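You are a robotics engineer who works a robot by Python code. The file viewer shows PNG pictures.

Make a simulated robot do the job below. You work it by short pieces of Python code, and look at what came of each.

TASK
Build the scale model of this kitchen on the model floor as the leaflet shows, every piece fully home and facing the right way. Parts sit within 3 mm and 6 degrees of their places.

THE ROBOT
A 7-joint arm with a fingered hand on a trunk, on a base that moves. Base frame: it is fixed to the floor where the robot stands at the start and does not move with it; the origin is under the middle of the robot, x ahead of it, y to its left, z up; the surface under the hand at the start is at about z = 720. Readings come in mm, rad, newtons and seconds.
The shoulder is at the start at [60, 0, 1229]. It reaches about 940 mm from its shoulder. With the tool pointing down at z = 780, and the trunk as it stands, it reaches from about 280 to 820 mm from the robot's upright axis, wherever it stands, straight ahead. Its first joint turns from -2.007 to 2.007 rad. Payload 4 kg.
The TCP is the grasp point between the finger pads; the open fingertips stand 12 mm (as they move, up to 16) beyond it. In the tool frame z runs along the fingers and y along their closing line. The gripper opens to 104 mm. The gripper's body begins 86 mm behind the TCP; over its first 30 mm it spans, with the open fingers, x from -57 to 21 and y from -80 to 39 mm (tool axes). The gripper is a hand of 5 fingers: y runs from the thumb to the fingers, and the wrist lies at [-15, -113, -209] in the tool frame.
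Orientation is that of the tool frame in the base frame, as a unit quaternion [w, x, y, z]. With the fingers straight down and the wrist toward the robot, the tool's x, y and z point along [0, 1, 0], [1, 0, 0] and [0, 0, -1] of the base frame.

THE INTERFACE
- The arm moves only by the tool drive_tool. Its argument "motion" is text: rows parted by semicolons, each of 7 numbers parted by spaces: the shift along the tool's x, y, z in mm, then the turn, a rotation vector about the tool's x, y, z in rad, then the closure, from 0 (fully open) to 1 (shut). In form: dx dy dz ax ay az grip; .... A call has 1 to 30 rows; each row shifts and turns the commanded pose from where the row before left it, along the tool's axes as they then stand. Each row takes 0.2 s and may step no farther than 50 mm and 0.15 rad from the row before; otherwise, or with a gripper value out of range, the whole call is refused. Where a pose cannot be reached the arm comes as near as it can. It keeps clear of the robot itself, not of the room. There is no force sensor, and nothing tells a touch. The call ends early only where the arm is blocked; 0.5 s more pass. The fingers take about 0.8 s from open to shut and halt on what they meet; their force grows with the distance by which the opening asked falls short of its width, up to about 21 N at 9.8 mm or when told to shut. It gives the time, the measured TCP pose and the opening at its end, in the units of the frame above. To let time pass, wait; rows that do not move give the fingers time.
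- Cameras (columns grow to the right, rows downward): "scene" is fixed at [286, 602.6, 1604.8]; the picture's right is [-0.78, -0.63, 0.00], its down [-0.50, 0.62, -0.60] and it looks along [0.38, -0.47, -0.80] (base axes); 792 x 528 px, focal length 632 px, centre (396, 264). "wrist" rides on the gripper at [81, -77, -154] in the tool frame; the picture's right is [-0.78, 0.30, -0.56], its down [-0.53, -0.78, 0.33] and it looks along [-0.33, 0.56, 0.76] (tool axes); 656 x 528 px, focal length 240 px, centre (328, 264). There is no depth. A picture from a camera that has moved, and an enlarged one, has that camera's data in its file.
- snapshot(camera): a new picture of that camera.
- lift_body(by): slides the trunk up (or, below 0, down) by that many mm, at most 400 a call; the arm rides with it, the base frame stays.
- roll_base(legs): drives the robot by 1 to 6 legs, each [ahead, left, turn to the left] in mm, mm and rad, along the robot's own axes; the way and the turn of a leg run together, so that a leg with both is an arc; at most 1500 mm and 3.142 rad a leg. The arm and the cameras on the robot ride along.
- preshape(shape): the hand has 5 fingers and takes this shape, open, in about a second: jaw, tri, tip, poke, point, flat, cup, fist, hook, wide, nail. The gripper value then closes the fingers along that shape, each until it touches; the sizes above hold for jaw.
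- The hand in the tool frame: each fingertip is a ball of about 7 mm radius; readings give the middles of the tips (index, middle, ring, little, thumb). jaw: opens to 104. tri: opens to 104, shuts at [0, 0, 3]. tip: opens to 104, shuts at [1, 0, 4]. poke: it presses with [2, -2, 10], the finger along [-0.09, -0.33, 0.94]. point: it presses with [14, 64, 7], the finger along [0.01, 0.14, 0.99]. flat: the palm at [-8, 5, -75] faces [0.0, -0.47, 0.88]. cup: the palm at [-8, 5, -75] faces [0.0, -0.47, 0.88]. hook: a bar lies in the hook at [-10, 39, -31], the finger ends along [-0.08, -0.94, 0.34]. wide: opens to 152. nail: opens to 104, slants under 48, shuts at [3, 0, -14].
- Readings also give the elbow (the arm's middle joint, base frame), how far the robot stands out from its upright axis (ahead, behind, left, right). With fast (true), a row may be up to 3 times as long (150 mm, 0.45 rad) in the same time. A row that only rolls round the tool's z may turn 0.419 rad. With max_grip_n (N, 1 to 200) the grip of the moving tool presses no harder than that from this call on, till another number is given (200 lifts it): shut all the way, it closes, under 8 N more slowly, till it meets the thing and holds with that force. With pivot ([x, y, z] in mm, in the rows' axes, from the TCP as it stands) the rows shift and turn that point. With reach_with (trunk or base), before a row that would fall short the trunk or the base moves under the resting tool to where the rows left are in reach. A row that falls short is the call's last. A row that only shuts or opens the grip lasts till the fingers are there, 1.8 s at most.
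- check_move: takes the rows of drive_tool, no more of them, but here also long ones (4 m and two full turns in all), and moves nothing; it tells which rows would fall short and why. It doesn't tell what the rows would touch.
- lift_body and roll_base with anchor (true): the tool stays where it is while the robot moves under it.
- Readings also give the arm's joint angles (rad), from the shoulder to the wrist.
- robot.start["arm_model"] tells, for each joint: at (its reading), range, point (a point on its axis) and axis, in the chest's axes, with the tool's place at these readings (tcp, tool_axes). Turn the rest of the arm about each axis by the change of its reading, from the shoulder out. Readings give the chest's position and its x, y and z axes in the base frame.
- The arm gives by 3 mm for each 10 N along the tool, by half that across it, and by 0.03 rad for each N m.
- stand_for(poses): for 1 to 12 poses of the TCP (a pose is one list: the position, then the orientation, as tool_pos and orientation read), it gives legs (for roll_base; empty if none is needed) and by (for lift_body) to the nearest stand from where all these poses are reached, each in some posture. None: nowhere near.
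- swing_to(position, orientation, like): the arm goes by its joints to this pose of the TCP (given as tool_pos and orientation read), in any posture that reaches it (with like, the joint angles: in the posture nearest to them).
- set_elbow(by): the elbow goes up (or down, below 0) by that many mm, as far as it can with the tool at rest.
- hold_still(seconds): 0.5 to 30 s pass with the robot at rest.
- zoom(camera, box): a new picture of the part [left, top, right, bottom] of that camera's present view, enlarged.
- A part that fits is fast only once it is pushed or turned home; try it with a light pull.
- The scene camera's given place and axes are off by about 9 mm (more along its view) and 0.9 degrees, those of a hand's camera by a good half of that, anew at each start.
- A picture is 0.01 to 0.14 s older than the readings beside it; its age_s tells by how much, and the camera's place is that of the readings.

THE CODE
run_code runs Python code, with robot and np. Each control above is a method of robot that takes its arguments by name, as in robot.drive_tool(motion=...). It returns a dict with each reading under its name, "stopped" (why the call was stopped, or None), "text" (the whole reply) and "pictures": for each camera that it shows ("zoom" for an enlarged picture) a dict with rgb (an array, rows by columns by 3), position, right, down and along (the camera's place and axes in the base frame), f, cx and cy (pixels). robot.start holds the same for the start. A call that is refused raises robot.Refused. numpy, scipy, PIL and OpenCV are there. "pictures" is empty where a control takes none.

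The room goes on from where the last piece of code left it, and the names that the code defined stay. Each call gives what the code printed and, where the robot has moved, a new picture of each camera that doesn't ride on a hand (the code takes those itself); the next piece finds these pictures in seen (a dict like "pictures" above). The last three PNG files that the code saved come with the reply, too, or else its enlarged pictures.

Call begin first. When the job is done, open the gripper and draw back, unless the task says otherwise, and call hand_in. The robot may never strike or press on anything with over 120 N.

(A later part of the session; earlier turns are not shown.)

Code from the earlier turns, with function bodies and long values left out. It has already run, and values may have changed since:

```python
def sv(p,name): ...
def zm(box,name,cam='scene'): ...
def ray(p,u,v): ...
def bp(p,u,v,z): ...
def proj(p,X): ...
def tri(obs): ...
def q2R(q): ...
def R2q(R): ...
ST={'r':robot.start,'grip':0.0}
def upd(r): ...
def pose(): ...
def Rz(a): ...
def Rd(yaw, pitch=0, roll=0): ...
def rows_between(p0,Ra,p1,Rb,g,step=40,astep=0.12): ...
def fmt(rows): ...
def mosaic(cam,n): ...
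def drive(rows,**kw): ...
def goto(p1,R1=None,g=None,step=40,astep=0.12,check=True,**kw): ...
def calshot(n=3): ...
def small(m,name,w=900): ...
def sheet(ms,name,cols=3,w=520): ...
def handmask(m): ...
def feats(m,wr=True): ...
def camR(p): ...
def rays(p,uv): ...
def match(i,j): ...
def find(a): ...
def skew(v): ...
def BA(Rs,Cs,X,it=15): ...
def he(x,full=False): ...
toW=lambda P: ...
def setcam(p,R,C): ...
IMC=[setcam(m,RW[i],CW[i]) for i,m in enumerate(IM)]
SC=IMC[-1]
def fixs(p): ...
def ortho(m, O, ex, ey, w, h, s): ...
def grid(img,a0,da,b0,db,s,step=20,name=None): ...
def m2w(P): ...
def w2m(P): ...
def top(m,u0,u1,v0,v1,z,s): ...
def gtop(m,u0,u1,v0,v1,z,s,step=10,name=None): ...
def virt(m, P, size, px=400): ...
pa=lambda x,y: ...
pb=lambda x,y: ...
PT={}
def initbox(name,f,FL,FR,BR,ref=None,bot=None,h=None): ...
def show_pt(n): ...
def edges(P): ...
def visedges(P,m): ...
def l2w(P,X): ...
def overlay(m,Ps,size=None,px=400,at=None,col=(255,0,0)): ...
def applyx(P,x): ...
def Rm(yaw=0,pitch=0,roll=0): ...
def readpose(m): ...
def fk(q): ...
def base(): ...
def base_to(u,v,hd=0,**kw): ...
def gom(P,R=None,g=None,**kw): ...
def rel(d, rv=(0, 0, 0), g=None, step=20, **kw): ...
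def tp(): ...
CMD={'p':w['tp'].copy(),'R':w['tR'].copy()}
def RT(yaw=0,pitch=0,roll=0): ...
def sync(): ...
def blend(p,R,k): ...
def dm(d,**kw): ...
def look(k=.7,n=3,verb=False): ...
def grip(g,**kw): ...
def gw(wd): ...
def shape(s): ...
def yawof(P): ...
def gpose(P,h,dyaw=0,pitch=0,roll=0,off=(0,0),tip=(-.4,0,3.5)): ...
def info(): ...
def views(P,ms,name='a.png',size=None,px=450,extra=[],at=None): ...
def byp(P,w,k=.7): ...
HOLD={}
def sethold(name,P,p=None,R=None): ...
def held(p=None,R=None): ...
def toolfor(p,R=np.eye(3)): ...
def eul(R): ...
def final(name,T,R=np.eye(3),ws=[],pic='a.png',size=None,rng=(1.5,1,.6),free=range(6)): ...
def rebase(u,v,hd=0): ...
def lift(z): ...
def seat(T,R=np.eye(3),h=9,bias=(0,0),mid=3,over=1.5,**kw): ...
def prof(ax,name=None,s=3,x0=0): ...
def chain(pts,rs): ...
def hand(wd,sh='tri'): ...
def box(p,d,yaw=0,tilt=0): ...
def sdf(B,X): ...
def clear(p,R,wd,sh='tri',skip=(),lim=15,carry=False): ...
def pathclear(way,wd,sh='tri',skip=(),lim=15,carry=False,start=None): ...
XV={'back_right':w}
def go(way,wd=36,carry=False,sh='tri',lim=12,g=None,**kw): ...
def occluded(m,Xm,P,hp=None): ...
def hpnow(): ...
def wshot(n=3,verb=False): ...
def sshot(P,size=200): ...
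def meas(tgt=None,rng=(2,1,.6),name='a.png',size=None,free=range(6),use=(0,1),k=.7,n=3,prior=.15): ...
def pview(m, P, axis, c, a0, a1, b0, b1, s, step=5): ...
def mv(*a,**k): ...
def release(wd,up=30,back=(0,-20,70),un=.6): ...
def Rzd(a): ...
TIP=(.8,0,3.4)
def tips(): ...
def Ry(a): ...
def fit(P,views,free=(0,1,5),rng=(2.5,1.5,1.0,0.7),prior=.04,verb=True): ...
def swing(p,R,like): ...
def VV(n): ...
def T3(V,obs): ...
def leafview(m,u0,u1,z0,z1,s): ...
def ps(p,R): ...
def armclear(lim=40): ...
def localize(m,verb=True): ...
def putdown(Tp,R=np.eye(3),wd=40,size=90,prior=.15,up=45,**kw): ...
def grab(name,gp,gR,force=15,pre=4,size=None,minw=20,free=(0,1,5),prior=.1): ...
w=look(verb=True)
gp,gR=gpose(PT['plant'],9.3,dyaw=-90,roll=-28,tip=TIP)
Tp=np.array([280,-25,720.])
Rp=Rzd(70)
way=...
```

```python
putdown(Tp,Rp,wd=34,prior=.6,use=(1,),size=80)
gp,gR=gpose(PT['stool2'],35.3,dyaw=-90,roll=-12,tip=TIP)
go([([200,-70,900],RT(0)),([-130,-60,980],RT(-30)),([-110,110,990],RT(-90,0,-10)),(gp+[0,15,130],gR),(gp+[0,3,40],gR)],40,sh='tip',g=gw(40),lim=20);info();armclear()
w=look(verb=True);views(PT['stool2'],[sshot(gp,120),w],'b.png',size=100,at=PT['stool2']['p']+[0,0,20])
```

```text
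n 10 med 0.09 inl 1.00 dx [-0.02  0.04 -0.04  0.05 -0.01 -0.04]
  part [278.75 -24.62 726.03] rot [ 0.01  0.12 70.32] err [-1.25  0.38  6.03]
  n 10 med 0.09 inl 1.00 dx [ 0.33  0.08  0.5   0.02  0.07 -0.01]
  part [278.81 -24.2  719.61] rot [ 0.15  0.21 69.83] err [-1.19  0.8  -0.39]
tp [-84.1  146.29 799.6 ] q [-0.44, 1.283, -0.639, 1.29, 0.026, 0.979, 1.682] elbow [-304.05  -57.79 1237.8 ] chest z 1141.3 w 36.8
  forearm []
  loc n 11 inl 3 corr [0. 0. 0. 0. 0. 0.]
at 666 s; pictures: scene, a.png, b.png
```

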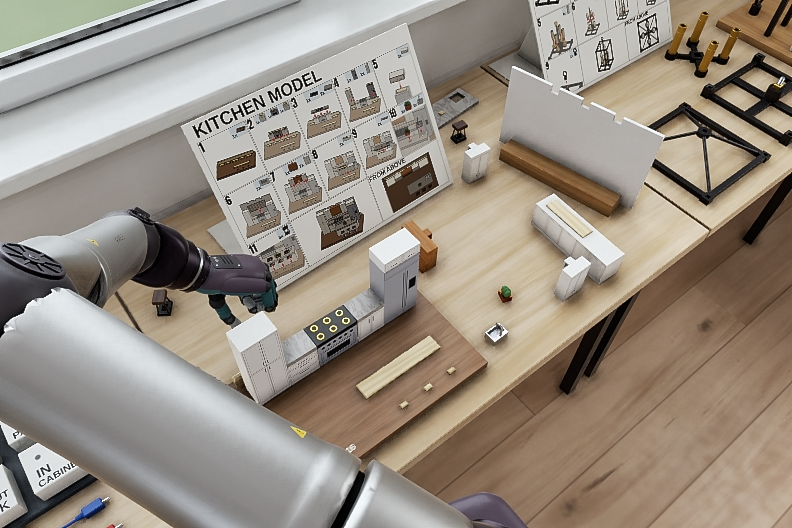

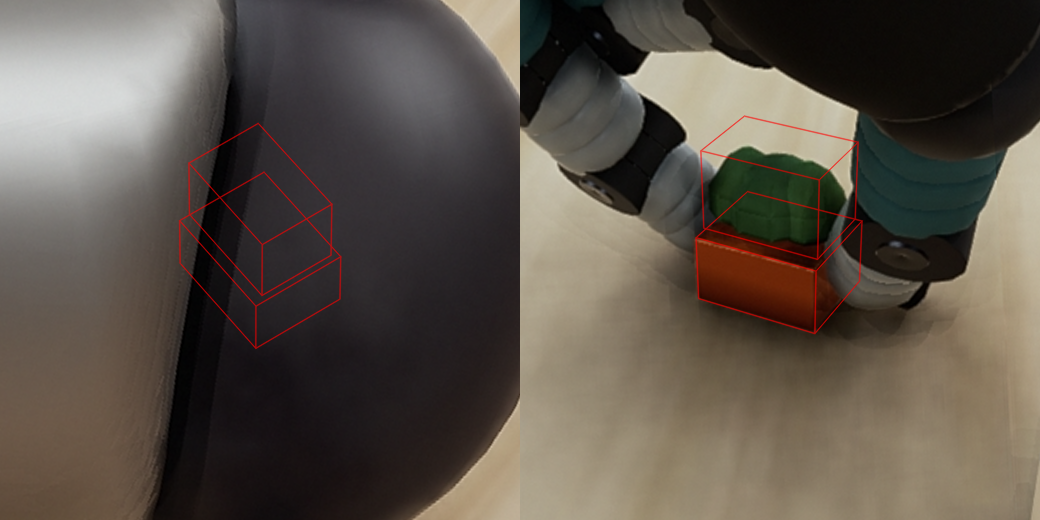

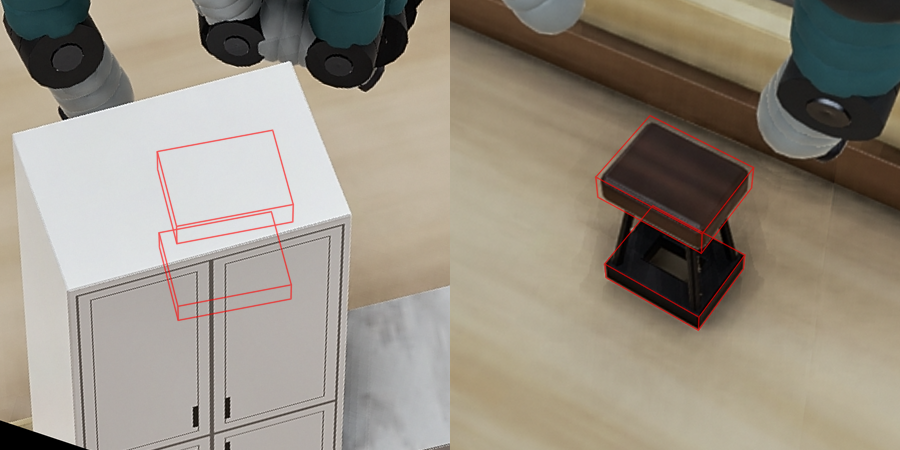

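```python
gp,gR=gpose(PT['stool2'],34.8,dyaw=-90,roll=-12,tip=TIP)
grab('stool2',gp,gR,force=6,size=110,minw=15)
dm([0,0,8],step=3);dm([0,8,12],step=6);Q=meas(name='b.png',size=110,prior=.2,use=(1,));tips()
```

```text
n 24 med 0.10 inl 0.88 dx [ 0.06 -0.47]
  off [0.29 0.21 3.89]
  width 19.9 [[-0.1, 17.3, 3.4], [-9.3, -4.2, -53.4], [-0.5, -19.6, 1.8]]
  n 24 med 0.14 inl 0.96 dx [-1.37  0.34  0.85]
  tips in part [[18.3, -1.2, 34.0], [-18.6, -0.8, 35.7]]
  n 24 med 0.10 inl 0.92 dx [ 0.23 -0.54 -0.6   0.57 -0.14 -0.05]
  part [-85.13 152.28 739.81] rot [ 0.62 -0.14 -3.3 ] 
  tips in part [[16.9, 0.2, 33.6], [-18.7, -0.0, 36.3]]
at 672 s; pictures: scene, a.png, b.png
```

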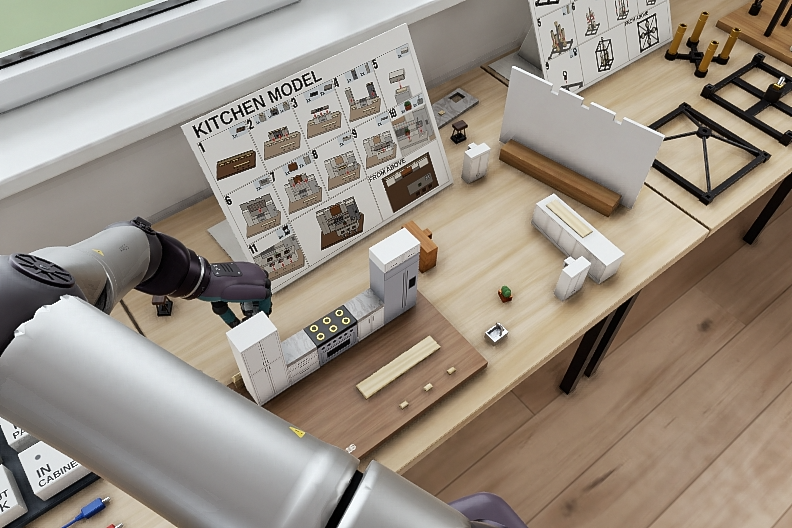

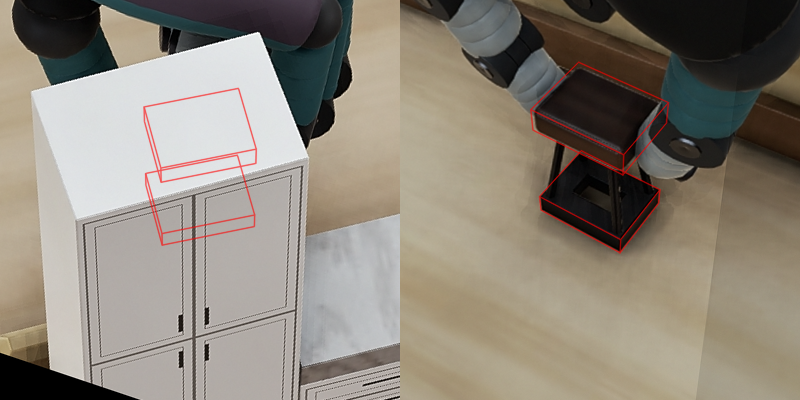

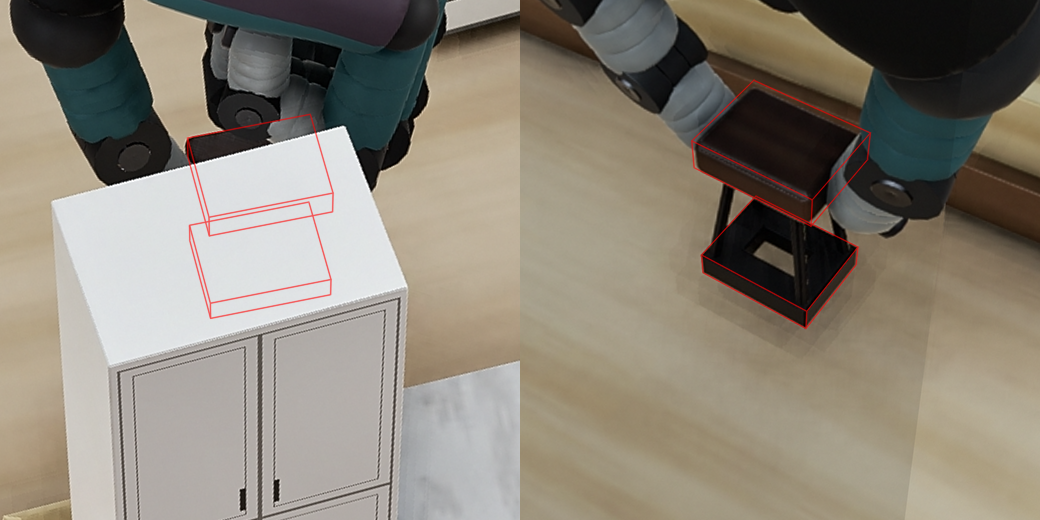

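```python
Tp=np.array([335,25,720.]);Rp=Rzd(90)
way=[toolfor([-100,175,770],Rzd(-3)),toolfor([-225,160,800],Rzd(6)),toolfor([-235,-10,800],Rzd(30)),toolfor([-150,-80,790],Rzd(75)),toolfor([60,-60,780],Rp),toolfor([240,0,780],Rp),toolfor(Tp+[0,0,50],Rp),toolfor(Tp+[0,0,20],Rp)]
go(way,24,carry=True,sh='tip',step=25,lim=20);info();armclear()
Q=meas(Tp,prior=.2,name=None,use=(1,));tips()
putdown(Tp,Rp,wd=40,prior=.4,use=(1,),size=110)
```

```text
leg 0 [(19.8, 'table', 'HELD')]
tp [334.33  27.17 778.1 ] q [0.358, 1.869, -1.504, 1.299, -0.613, -1.354, 1.26] elbow [ -41.96  -47.55 1038.  ] chest z 1139.9 w 20.0
  forearm []
  n 24 med 0.02 inl 0.92 dx [ 0.1   0.23 -0.32  0.46  0.45  0.22]
  part [334.6   26.07 740.46] rot [ 0.93 -0.16 90.5 ] err [-0.4   1.07 20.46]
  tips in part [[17.0, 0.4, 33.8], [-18.7, 0.4, 36.8]]
  n 24 med 0.04 inl 0.83 dx [ 0.08  0.04 -0.09  0.11  0.07  0.01]
  part [334.73  25.78 724.68] rot [ 0.09 -0.15 89.98] err [-0.27  0.78  4.68]
  n 24 med 0.05 inl 0.83 dx [-0.04  0.41 -0.03 -0.01  0.04 -0.11]
  part [334.32  25.92 719.72] rot [ 0.1  -0.1  89.89] err [-0.68  0.92 -0.28]
at 693 s; pictures: scene, a.png
```

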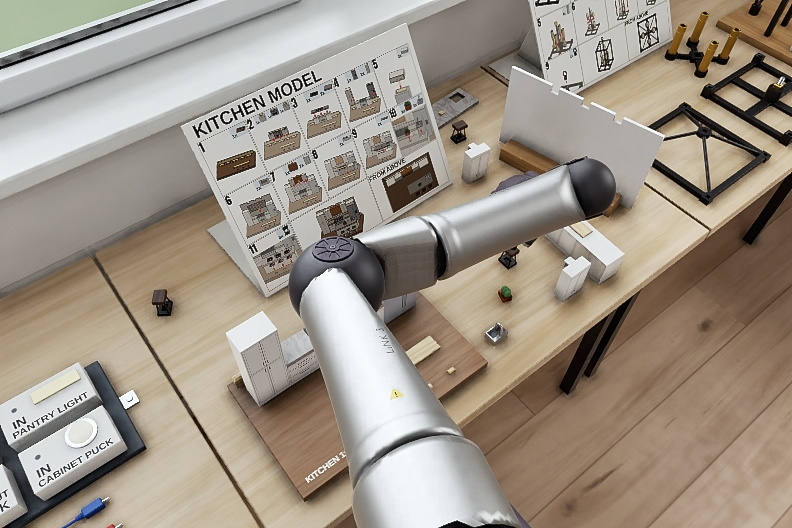

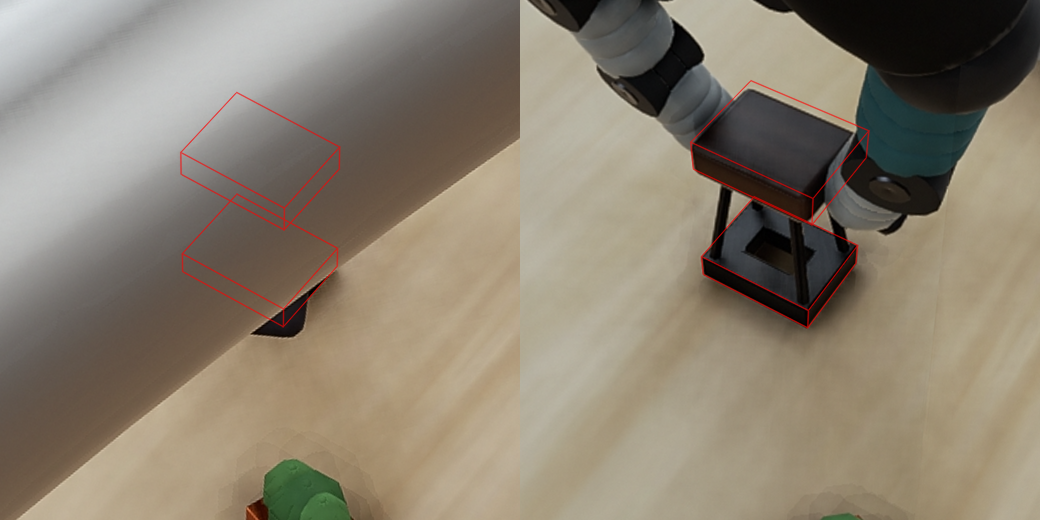

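```python
mv([300,-20,1000],RT(0));r=upd(robot.lift_body(by=90));sync();mv([100,-40,1090],RT(0));rebase(330,-450);print(CMD['p'])
swing([400,-20,1060],RT(0),[.9,.9,.9,2.2,.6,-.7,-1.0]);shape('tri')
w=look(n=4,verb=True);XV['hood3']=w
V=[virt(m,m2w([215,135,750]),130,500) for m in(SC,XV['hood1'],XV['hood2'],w,XV['left1'],IMC[9])];sheet(V,'a.png',3,500)
s=sshot([0,80,738],360);s2=sshot([-150,84,738],100);s3=sshot([150,84,738],100)
sheet([gtop(SC,-165,-125,70,105,738,14,5),gtop(SC,125,165,70,105,738,14,5),gtop(IMC[11],-165,-125,70,105,738,14,5),gtop(IMC[1],125,165,70,105,738,14,5)],'b.png',4,400)
```

```text
base [ 333.5 -449.6    0.4]
[ 585.03  -62.3  1093.  ]
tp [ 399.7   -19.53 1059.  ] q [1.21, 0.398, 0.974, 2.351, 1.018, -0.126, -1.417] elbow [ 458.75 -340.25 1551.5 ] chest z 1227.6 w 37.3
  loc n 919 inl 671 corr [-0.98 -0.55  0.41 -0.01 -0.07  0.01]
at 720 s; pictures: scene, a.png, b.png
```

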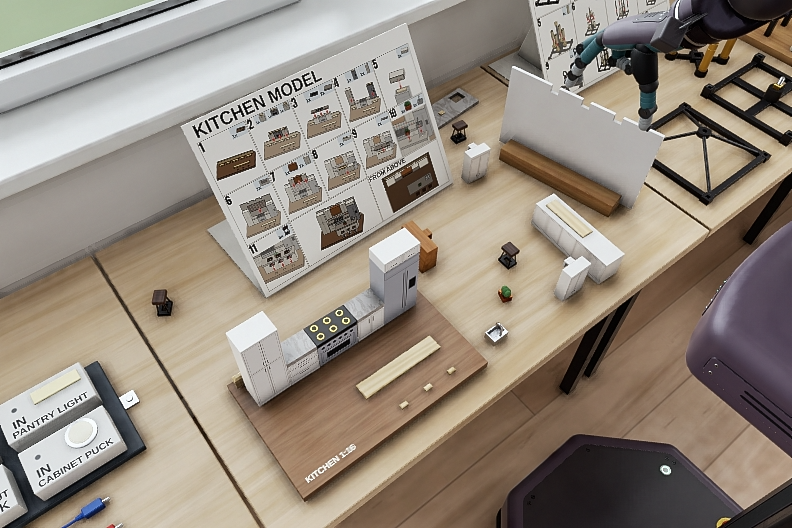

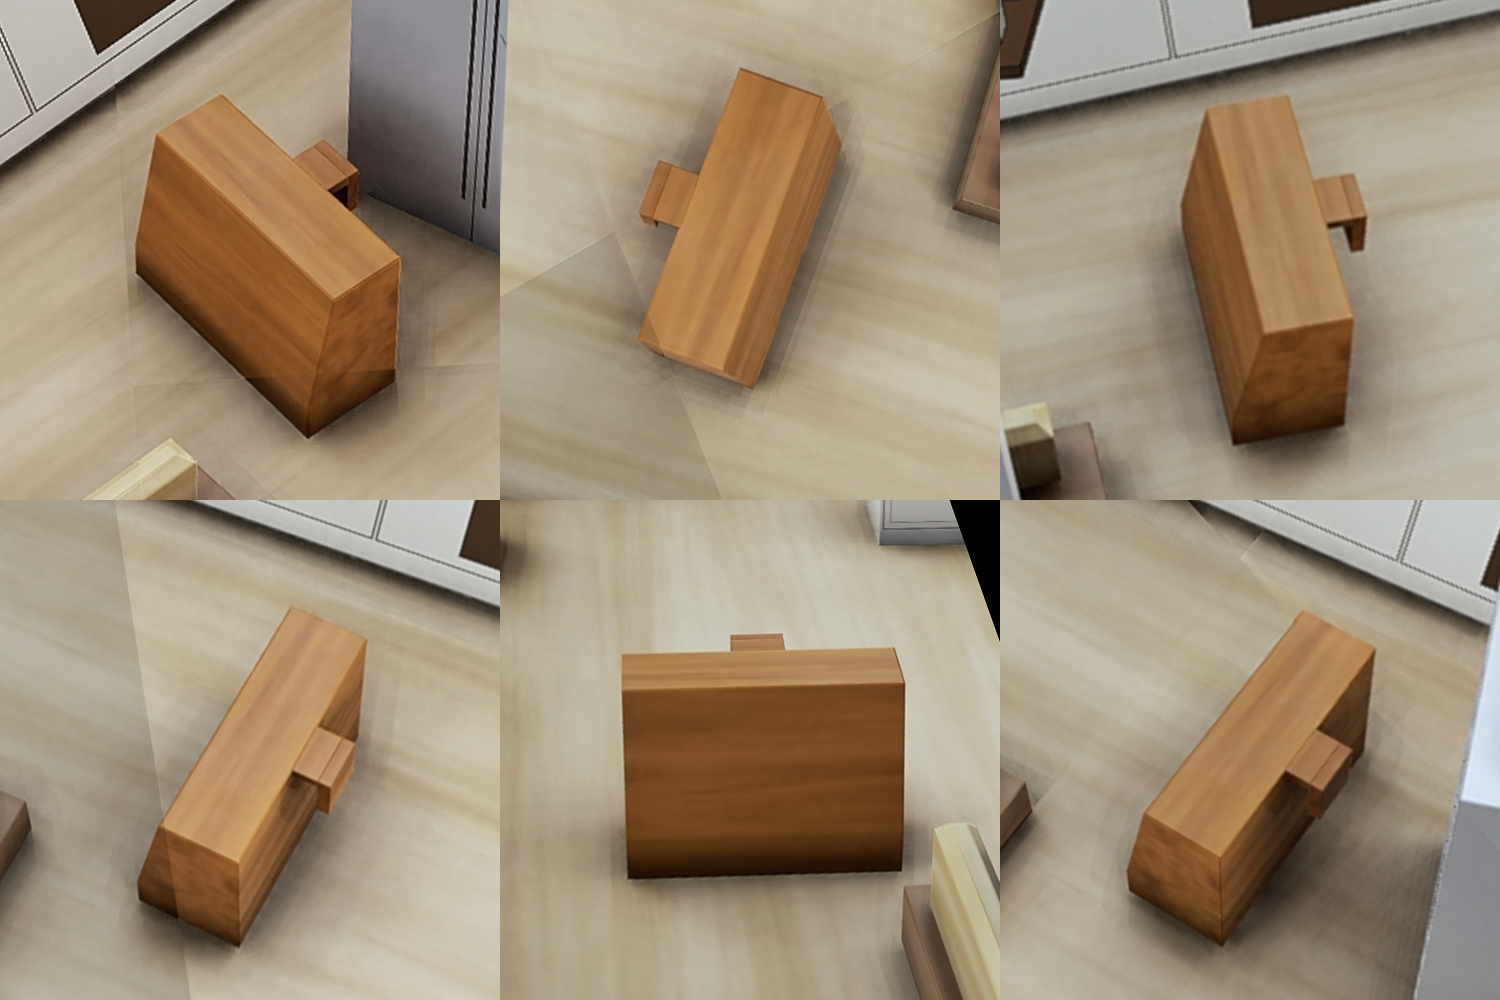

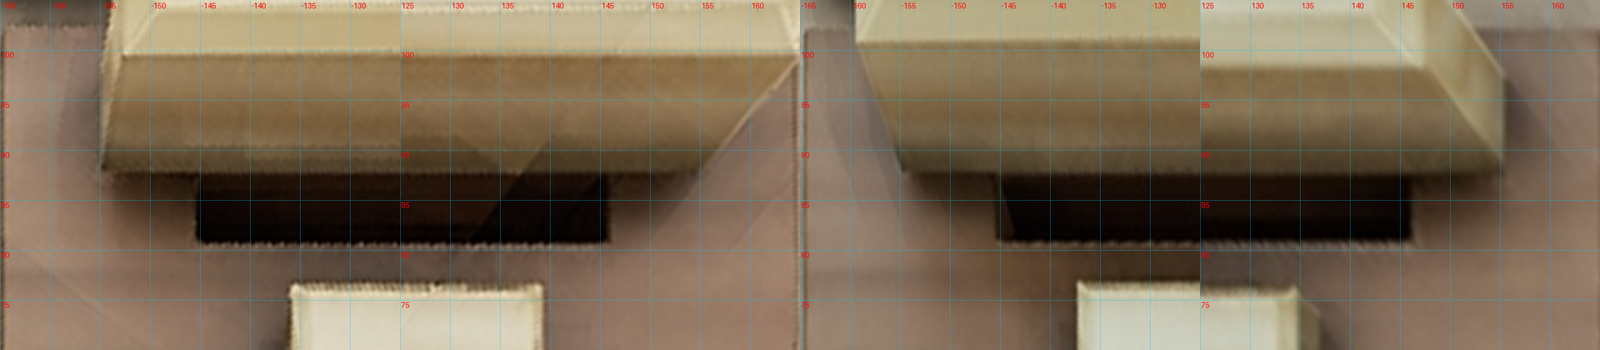

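```python
def T5(obs): X_,e_=tri([(V[i],x%500,y%500) for i,x,y in obs]);print(w2m(X_),e_.round(1));return w2m(X_)
FL=T5([(0,157,135),(2,1208,109),(3,291,606),(1,725,371)]);FR=T5([(0,333,300),(2,1263,333),(3,161,824),(1,822,98)]);BR=T5([(0,400,259),(2,1353,319),(3,240,862),(1,741,68)]);BL=T5([(0,222,95),(2,1290,96),(3,367,640),(1,639,338)])
bFR=T5([(0,308,437),(2,1232,444),(3,140,899)]);bBR=T5([(0,394,381),(2,1345,424),(3,239,946)])
ex=(FR+BR-FL-BL)/2;c=(FL+FR+BL+BR)/4
P=dict(box([c[0],c[1],720],[np.linalg.norm(ex),np.linalg.norm((BL+BR-FL-FR)/2),c[2]-720],np.degrees(np.arctan2(ex[1],ex[0]))),name='hood')
E=edges(P);P['skip']={k for k,(A,B,n1,n2) in enumerate(E) if (A[1]<0 and B[1]<0 and min(A[2],B[2])<1) or (max(A[2],B[2])<1 and A[1]!=B[1])}
PT['hood']=P;PT['hood']=P=fit(P,[SC,XV['hood1'],XV['hood2'],XV['hood3'],IMC[9]],free=(0,1,5,6,7,8),rng=(1.5,1,.6));show_pt('hood');print((bFR-P['p'])@P['R'],(bBR-P['p'])@P['R'])
H_=P['d'][2];D_=P['d'][1]/2
sheet([pview(XV['hood2'],P,0,P['d'][0]/2,-25,30,-5,65,7),pview(XV['hood2'],P,0,7,-25,30,-5,65,7),pview(XV['hood1'],P,2,H_,-20,35,-35,35,7)],'a.png',3,385)
gp,gR=gpose(PT['wall'],174.3-20);print(gp,clear(gp,gR,30))
T=np.array([.25,84.25,728.]);g2=gpose(box(T,PT['wall']['d']),174.3-20)
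print(robot.stand_for(poses=[ps(gp,gR),ps(gp+[0,0,60],gR),ps(*g2),ps(g2[0]+[0,30,50],g2[1])])['text'])
```

```text
[211.5  167.56 770.43] [0.2 0.5 0.2 0.6]
[208.54  96.5  770.64] [0.2 0.3 0.5 0.3]
[230.23  95.21 770.46] [0.2 0.2 0.7 0.3]
[233.42 166.43 770.49] [0.1 0.5 0.1 0.3]
[200.52  96.48 720.28] [0.2 0.3 0.1]
[230.31  95.37 719.68] [0.2 0.3 0.2]
  n 192 med 0.11 inl 0.82 dx [ 0.05  0.05  0.06  0.24 -0.    0.45]
hood p [220.97 131.47 720.  ] yaw,about v,about u [-92.41   0.     0.  ] d [71.44 21.84 50.95]
[ 35.82 -18.96   0.28] [35.68 10.85 -0.32]
[561.97 112.66 887.1 ] [(11.3, 'wall', 'ring')]
legs: [[75.0, -75.0, 0.0]]
by: 0.0
at 722 s; pictures: scene, a.png
```

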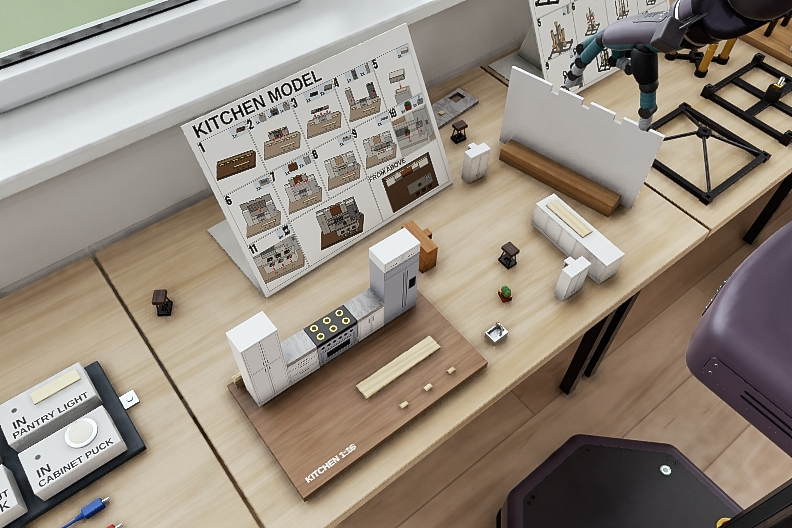

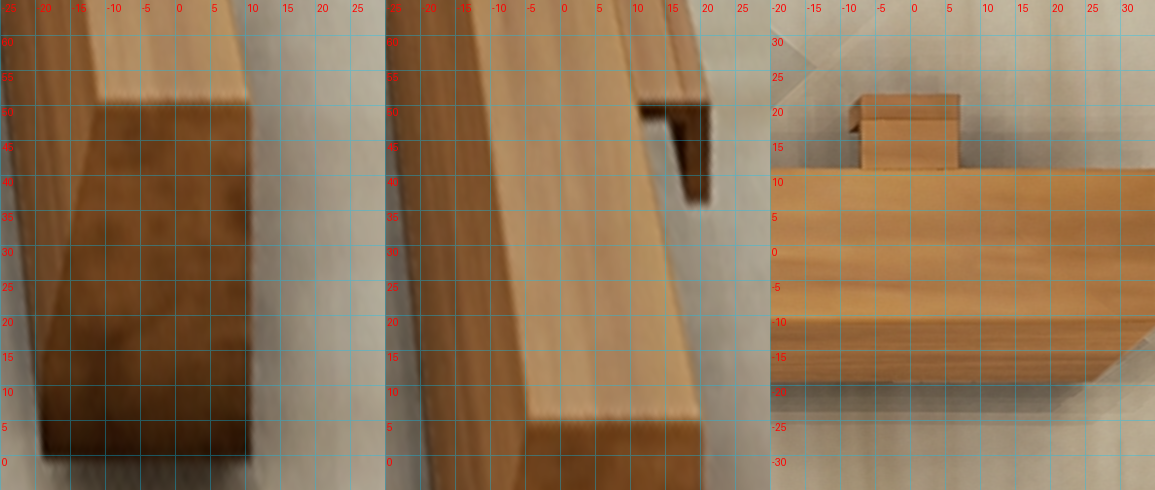

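```python
PT['hood']['d']=np.array([71.4,22,50.6]);PT['hood']['x']=[((0,14.55,48.1),(14,7.1,2.5)),((0,19.85,36.6),(14,3.5,14))]
rebase(480,-440)
def chk(way):
    p0,R0_=CMD['p'],CMD['R'];rows=[]
    for p1,R1 in way: rows+=rows_between(p0,R0_,np.array(p1,float),R1,ST['grip'],150,.45);p0,R0_=np.array(p1,float),R1
    print(len(rows),robot.check_move(motion=fmt(rows))['text'].split('fingertips')[0])
way=[([560,60,1000],RT(50)),(gp+[0,0,80],gR),(gp,gR),(gp+[0,0,110],gR),([380,60,1000],RT(50)),([200,130,1000],RT(0)),(g2[0]+[0,40,60],g2[1]),g2]
chk(way);info()
```

```text
base [ 479.  -440.     0.5]
15 every row is in reach

tp [ 544.99  -11.   1060.  ] q [1.21, 0.398, 0.974, 2.351, 1.016, -0.126, -1.417] elbow [ 605.47 -328.29 1552.  ] chest z 1227.9 w 94.0
at 727 s; pictures: scene
```

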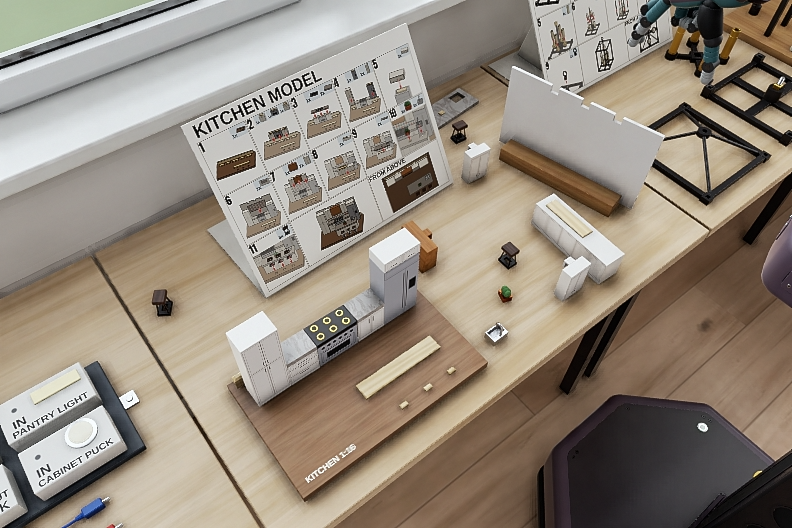

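```python
go([([560,60,1010],RT(50)),(gp+[0,0,90],gR)],30,g=gw(30),lim=20);info();armclear()
w=look(n=4,verb=True);XV['wall1']=w;s=sshot(PT['wall']['p']+[0,0,90],340)
P=fit(PT['wall'],[w,s],free=range(6));sheet([overlay(s,P,380,600),overlay(w,P,380,600)],'a.png',2,600);small(w,'b.png')
```

```text
tp [561.8  112.56 977.5 ] q [0.681, 1.091, 0.564, 1.267, 0.059, 1.21, -2.121] elbow [ 666.76 -134.45 1389.5 ] chest z 1227.7 w 29.3
  forearm []
  loc n 172 inl 47 corr [ 0.49 -0.72 -0.25 -0.05 -0.02  0.01]
  n 101 med 0.11 inl 0.82 dx [-0.35 -0.26 -0.01 -0.14  0.31 -0.01]
at 734 s; pictures: scene, a.png, b.png
```

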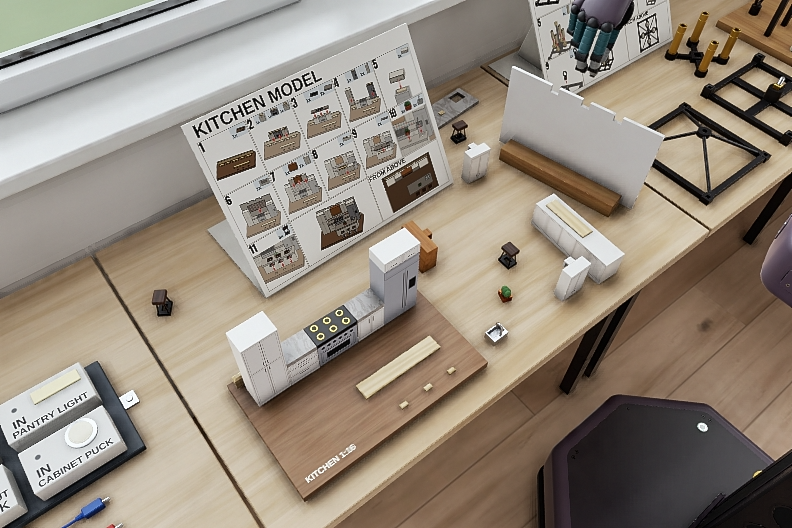

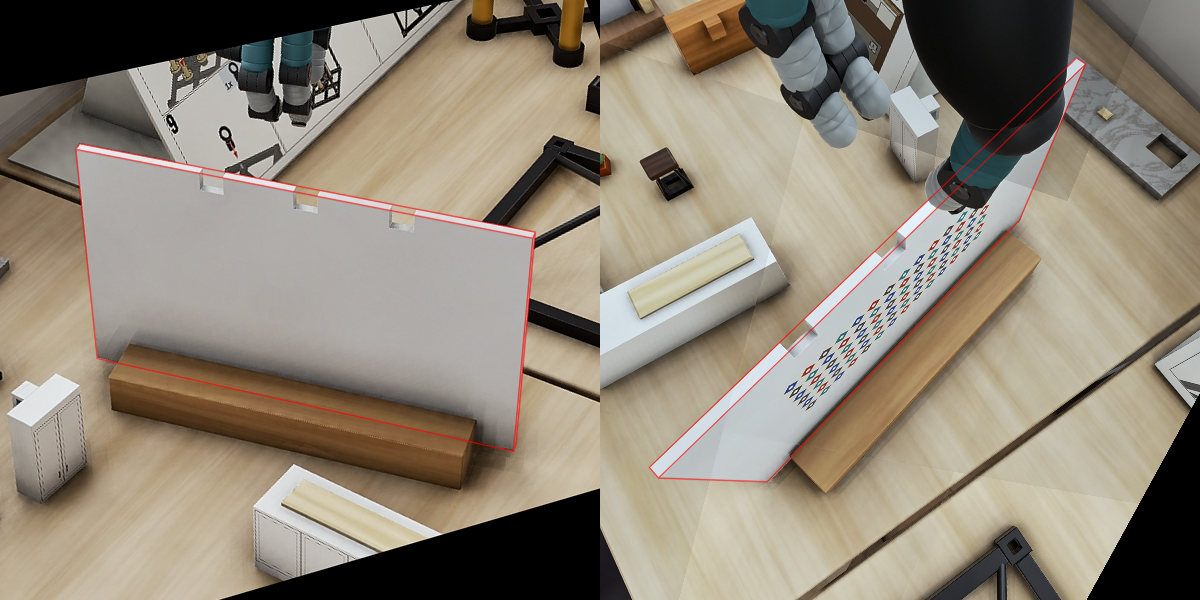

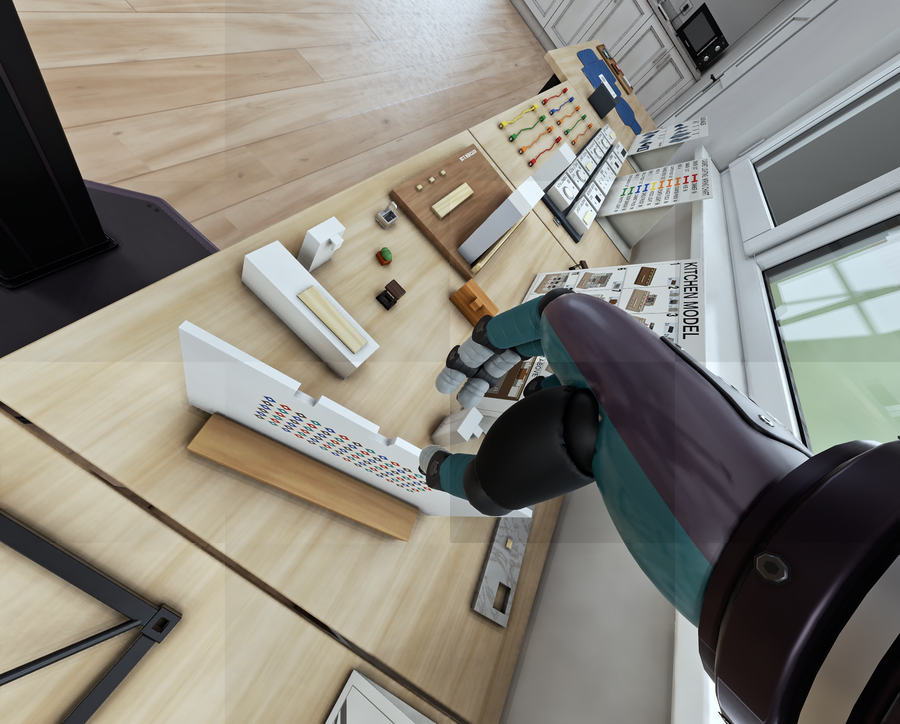

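```python
PT['wall']=P=dict(P);sv({'rgb':pview(s,P,1,3,-85,75,150,180,8)},'c.png')
gp,gR=gpose(P,174.3-22);gR=P['R']@RT(0);gp=P['p']+P['R']@[0,0,152.3]-gR@[-.4,0,3.3]
grab('wall',gp,gR,force=200,size=380,minw=-1)
dm([0,0,3],step=1.5);dm([0,0,7],step=3);Q=meas(name='b.png',size=380,prior=.05);tips();print(eul(Rzd(-102.8)@Q['R']))
```

```text
n 36 med 0.12 inl 0.78 dx [ 0.02 -0.06]
  off [0.55 0.2  4.16]
  width 0.2 [[8.2, 6.9, 4.4], [-6.0, 6.9, 3.8], [1.2, -8.3, 2.7]]
  n 32 med 0.08 inl 0.88 dx [ 0.78 -1.   -0.12]
  tips in part [[-8.5, 7.2, 150.3], [5.7, 7.3, 150.9], [-1.5, -8.0, 152.1]]
  n 100 med 0.08 inl 0.78 dx [ 0.21 -0.77 -0.18 -0.99 -0.23 -0.1 ]
  part [565.85 109.85 739.77] rot [ -1.76  -0.14 102.6 ] 
  tips in part [[-10.4, 7.7, 150.5], [10.9, 7.3, 151.2], [-1.3, -7.9, 152.1]]
[-1.05  1.12 -0.19]
at 741 s; pictures: scene, c.png, a.png, b.png
```

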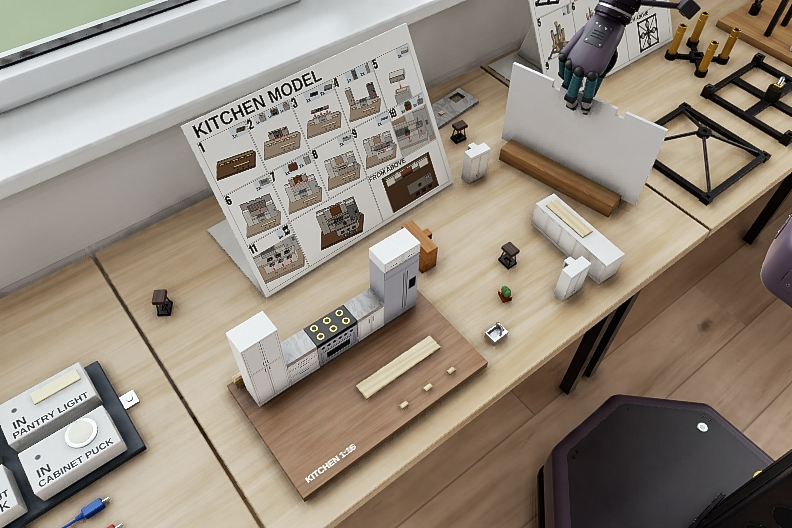

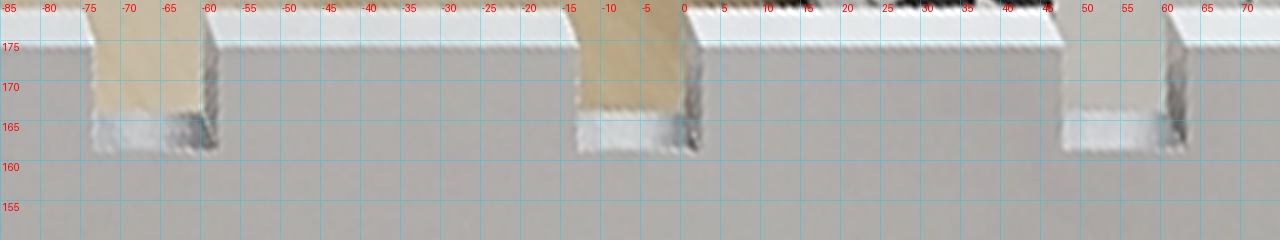

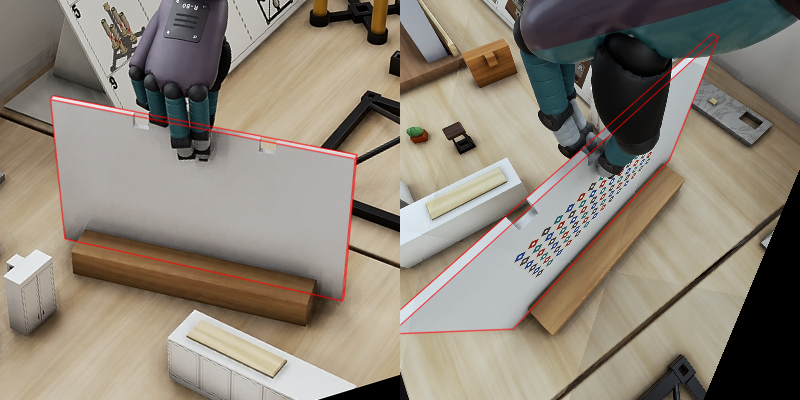

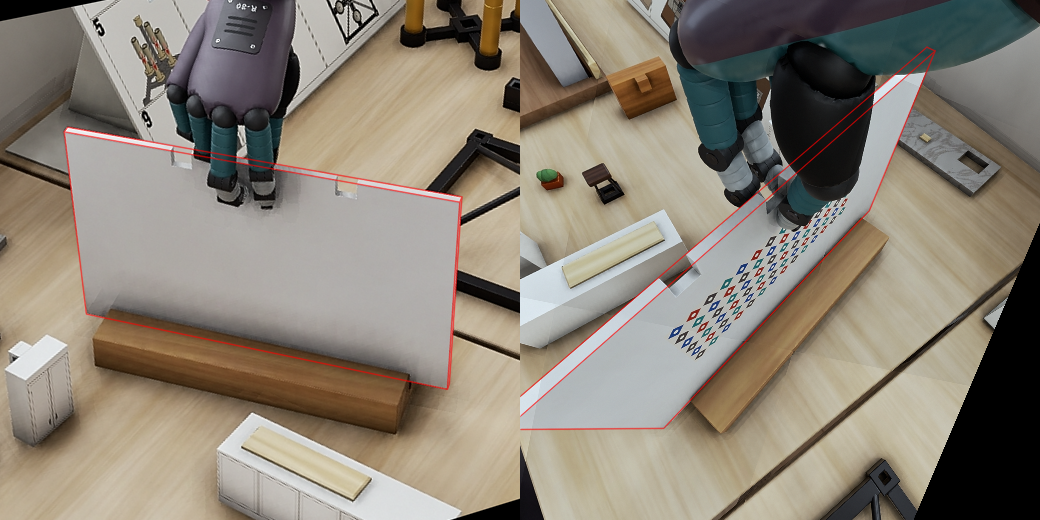

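```python
dm([0,0,25],step=5);Q=meas(name=None,prior=.05);tips()
dm([0,0,45],step=10);upd(robot.hold_still(seconds=5));Q=meas(size=400,prior=.05);tips();print(eul(Rzd(-102.8)@Q['R']))
```

```text
n 100 med 0.05 inl 0.81 dx [ 2.18 -0.54 -0.29 -0.1  -1.99 -0.31]
  part [571.43 109.33 764.4 ] rot [ -3.63  -1.43 102.21] 
  tips in part [[-9.6, 6.9, 151.0], [5.8, 5.9, 151.8], [-0.8, -8.1, 152.2]]
  n 25 med 0.18 inl 0.56 dx [-0.49  1.06  0.08  0.78  0.06 -0.79]
  part [569.23 111.03 809.33] rot [ -3.03  -2.06 101.4 ] 
  tips in part [[-9.6, 8.0, 150.2], [9.1, 6.8, 151.5], [-1.0, -8.5, 152.1]]
[-3.06  0.95 -1.37]
at 749 s; pictures: scene, a.png
```

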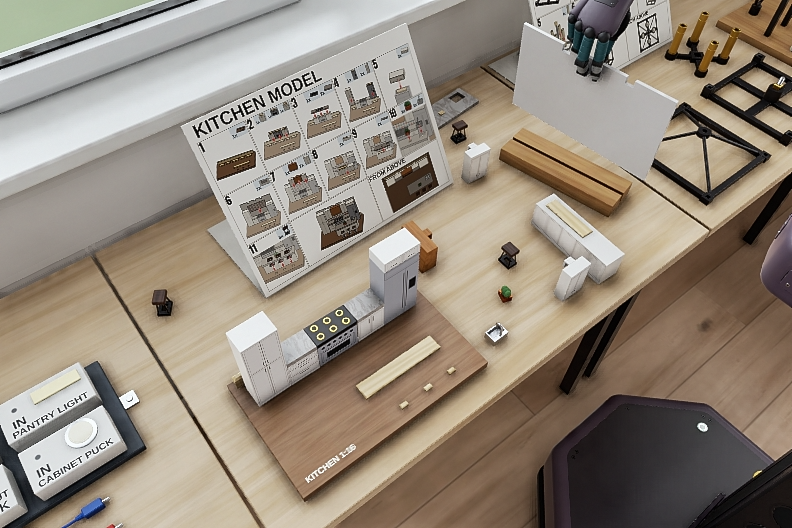

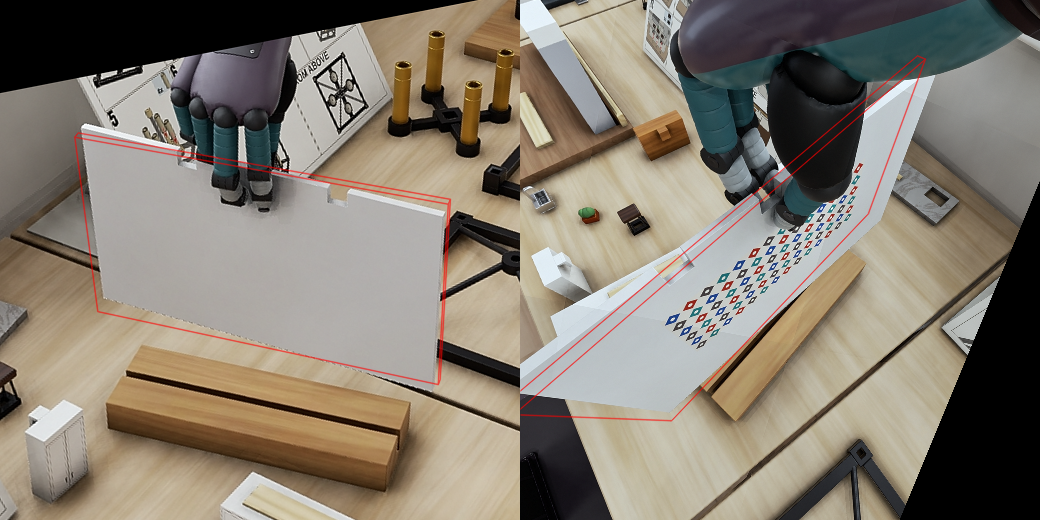

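```python
def refit(P,vs,yaws=(-9,-6,-3,0,3,6),rng=(6,4,2,1,.6)):
    best=None
    for a in yaws:
        Q=dict(P);c=P['p']+P['R']@[0,0,152];Q['R']=Rzd(a)@P['R'];Q['p']=c-Q['R']@[0,0,152]
        import io,contextlib;b=io.StringIO()
        with contextlib.redirect_stdout(b): Q=fit(Q,vs,free=range(6),rng=rng,prior=.02)
        t=b.getvalue().split();sc=int(t[1])*float(t[5]) if t[0]=='n' else 0
        if best is None or sc>best[0]: best=(sc,Q)
    print('  score',best[0]);return best[1]
Q=refit(ST['Q'],[ST['s'],ST['w']],(-9,-5,0));sethold('wall',Q,ST['w']['tp'],ST['w']['tR']);print(Q['p'],eul(Rzd(-102.8)@Q['R']));tips()
for i in range(6):
    r=upd(robot.hold_still(seconds=.5));print(r['time'],r['gripper_width'],[r['fingertips'][i] for i in(0,1,4)])
Q=meas(size=400,prior=.03,rng=(5,3,1.5,.7));tips();print(eul(Rzd(-102.8)@Q['R']))
```

```text
score 81.0
[573.17 114.12 809.37] [-4.76  0.03 -5.82]
  tips in part [[-10.4, 7.2, 150.8], [8.3, 7.5, 151.8], [-0.6, -8.5, 152.1]]
749.6 0.1 [[9.8, 8.1, 5.0], [-10.3, 6.7, 3.9], [-0.2, -7.5, 3.0]]
750.1 0.1 [[9.8, 8.1, 5.0], [-10.3, 6.7, 3.9], [-0.1, -7.1, 2.7]]
750.6 0.1 [[8.9, 7.5, 4.0], [-11.8, 7.3, 4.1], [0.1, -7.6, 3.0]]
751.1 0.1 [[8.9, 7.5, 4.0], [-11.8, 7.3, 4.1], [-0.2, -7.8, 3.4]]
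751.6 0.1 [[8.9, 7.5, 4.0], [-11.8, 7.3, 4.1], [-0.2, -7.8, 3.4]]
752.1 0.6 [[8.6, 6.7, 4.6], [-11.8, 7.3, 4.1], [-1.6, -7.7, 3.1]]
  n 45 med 0.17 inl 0.60 dx [ 0.23 -1.61  1.59 -0.68  0.25  1.1 ]
  part [572.89 111.73 810.97] rot [-3.67 -3.46 98.05] 
  tips in part [[-8.9, 6.4, 149.5], [11.4, 8.6, 150.2], [2.4, -7.2, 150.3]]
[-4.41  0.62 -4.69]
at 752 s; pictures: scene, a.png
```

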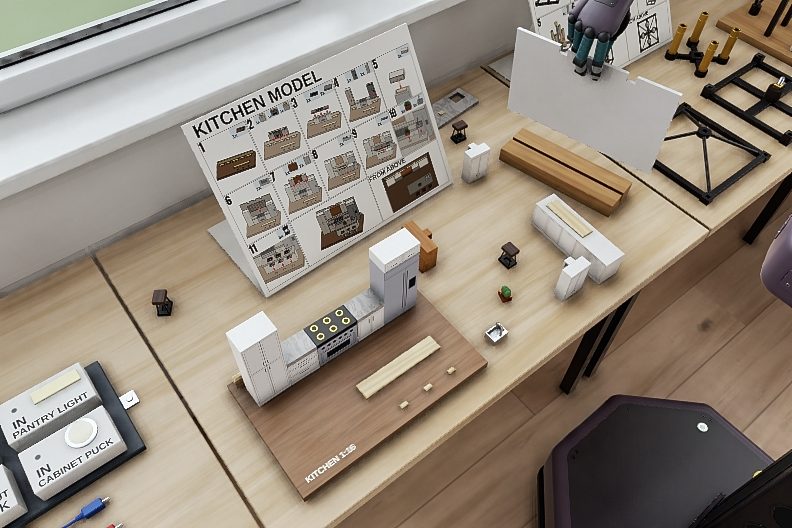

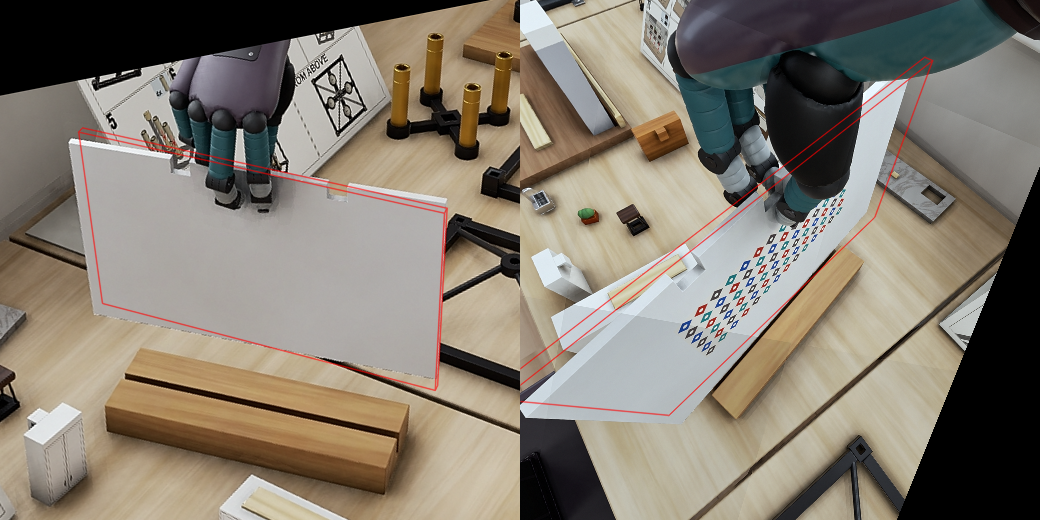

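```python
def series(n,dt=.5):
    out=[]
    for i in range(n):
        r=upd(robot.hold_still(seconds=dt));out.append((r['time'],r['pictures']['scene']['rgb'] if r['pictures'] else robot.snapshot(camera='scene')['pictures']['scene']['rgb'],[r['fingertips'][i] for i in(0,1,4)]))
    return out
def endx(img):
    row=img[68:73,500:530].astype(float).mean(0);g=np.abs(np.diff(row.sum(1)));j=g.argmax();lo=max(j-1,0);return 500+lo+(g[lo:j+2]*np.arange(len(g[lo:j+2]))).sum()/g[lo:j+2].sum()
A_=series(8)
for t,im,f in A_: print(t,round(endx(im),2),f)
drive([[0,0,0,0,0,0,1]],max_grip_n=13)
B_=series(10)
for t,im,f in B_: print(t,round(endx(im),2),f)
sv(sshot(Q['p']+[0,0,90],340),'a.png')
```

```text
752.6 511.95 [[9.3, 6.9, 2.5], [-11.8, 7.3, 4.1], [-1.6, -7.7, 3.1]]
753.1 509.92 [[10.3, 6.0, 4.5], [-11.8, 7.3, 4.1], [-1.6, -7.7, 3.1]]
753.6 511.01 [[8.7, 6.0, 3.0], [-14.4, 5.3, 3.9], [-2.9, -8.9, 2.9]]
754.2 509.01 [[6.7, 5.7, 3.3], [-8.4, 7.4, 3.8], [-2.9, -8.9, 2.9]]
754.7 502.9 [[7.6, 5.3, 3.3], [-5.7, 7.1, 5.8], [-3.8, -8.0, 2.2]]
755.2 508.95 [[8.5, 6.3, 3.6], [-14.7, 5.3, 4.1], [-1.9, -7.8, 2.1]]
755.7 509.8 [[8.5, 6.3, 3.6], [-13.6, 7.0, 4.4], [-1.9, -7.8, 2.1]]
756.2 509.81 [[8.0, 7.3, 4.1], [-13.6, 7.0, 4.4], [-1.9, -7.8, 2.1]]
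757.6 510.06 [[7.9, 6.9, 3.2], [-8.3, 7.3, 3.9], [0.3, -8.9, 2.7]]
758.1 509.95 [[7.9, 6.9, 3.2], [-8.3, 7.3, 3.9], [0.3, -8.9, 2.7]]
758.6 510.89 [[7.9, 6.9, 3.2], [-8.3, 7.3, 3.9], [0.3, -8.9, 2.7]]
759.1 510.64 [[7.9, 6.9, 3.2], [-8.3, 7.3, 3.9], [0.3, -8.9, 2.7]]
759.6 510.71 [[7.9, 6.9, 3.2], [-8.3, 7.3, 3.9], [0.3, -8.9, 2.7]]
760.2 511.03 [[7.9, 6.9, 3.2], [-8.3, 7.3, 3.9], [0.3, -8.9, 2.7]]
760.7 511.69 [[7.9, 6.9, 3.2], [-8.2, 6.9, 4.0], [0.8, -8.9, 2.8]]
761.2 511.7 [[7.9, 6.9, 3.2], [-8.2, 6.9, 4.0], [0.8, -8.9, 2.8]]
761.7 511.8 [[7.9, 6.9, 3.2], [-8.2, 6.9, 4.0], [0.8, -8.9, 2.8]]
762.2 511.86 [[7.9, 6.9, 3.2], [-8.2, 6.9, 4.0], [0.8, -8.9, 2.8]]
at 762 s; pictures: scene, a.png
```

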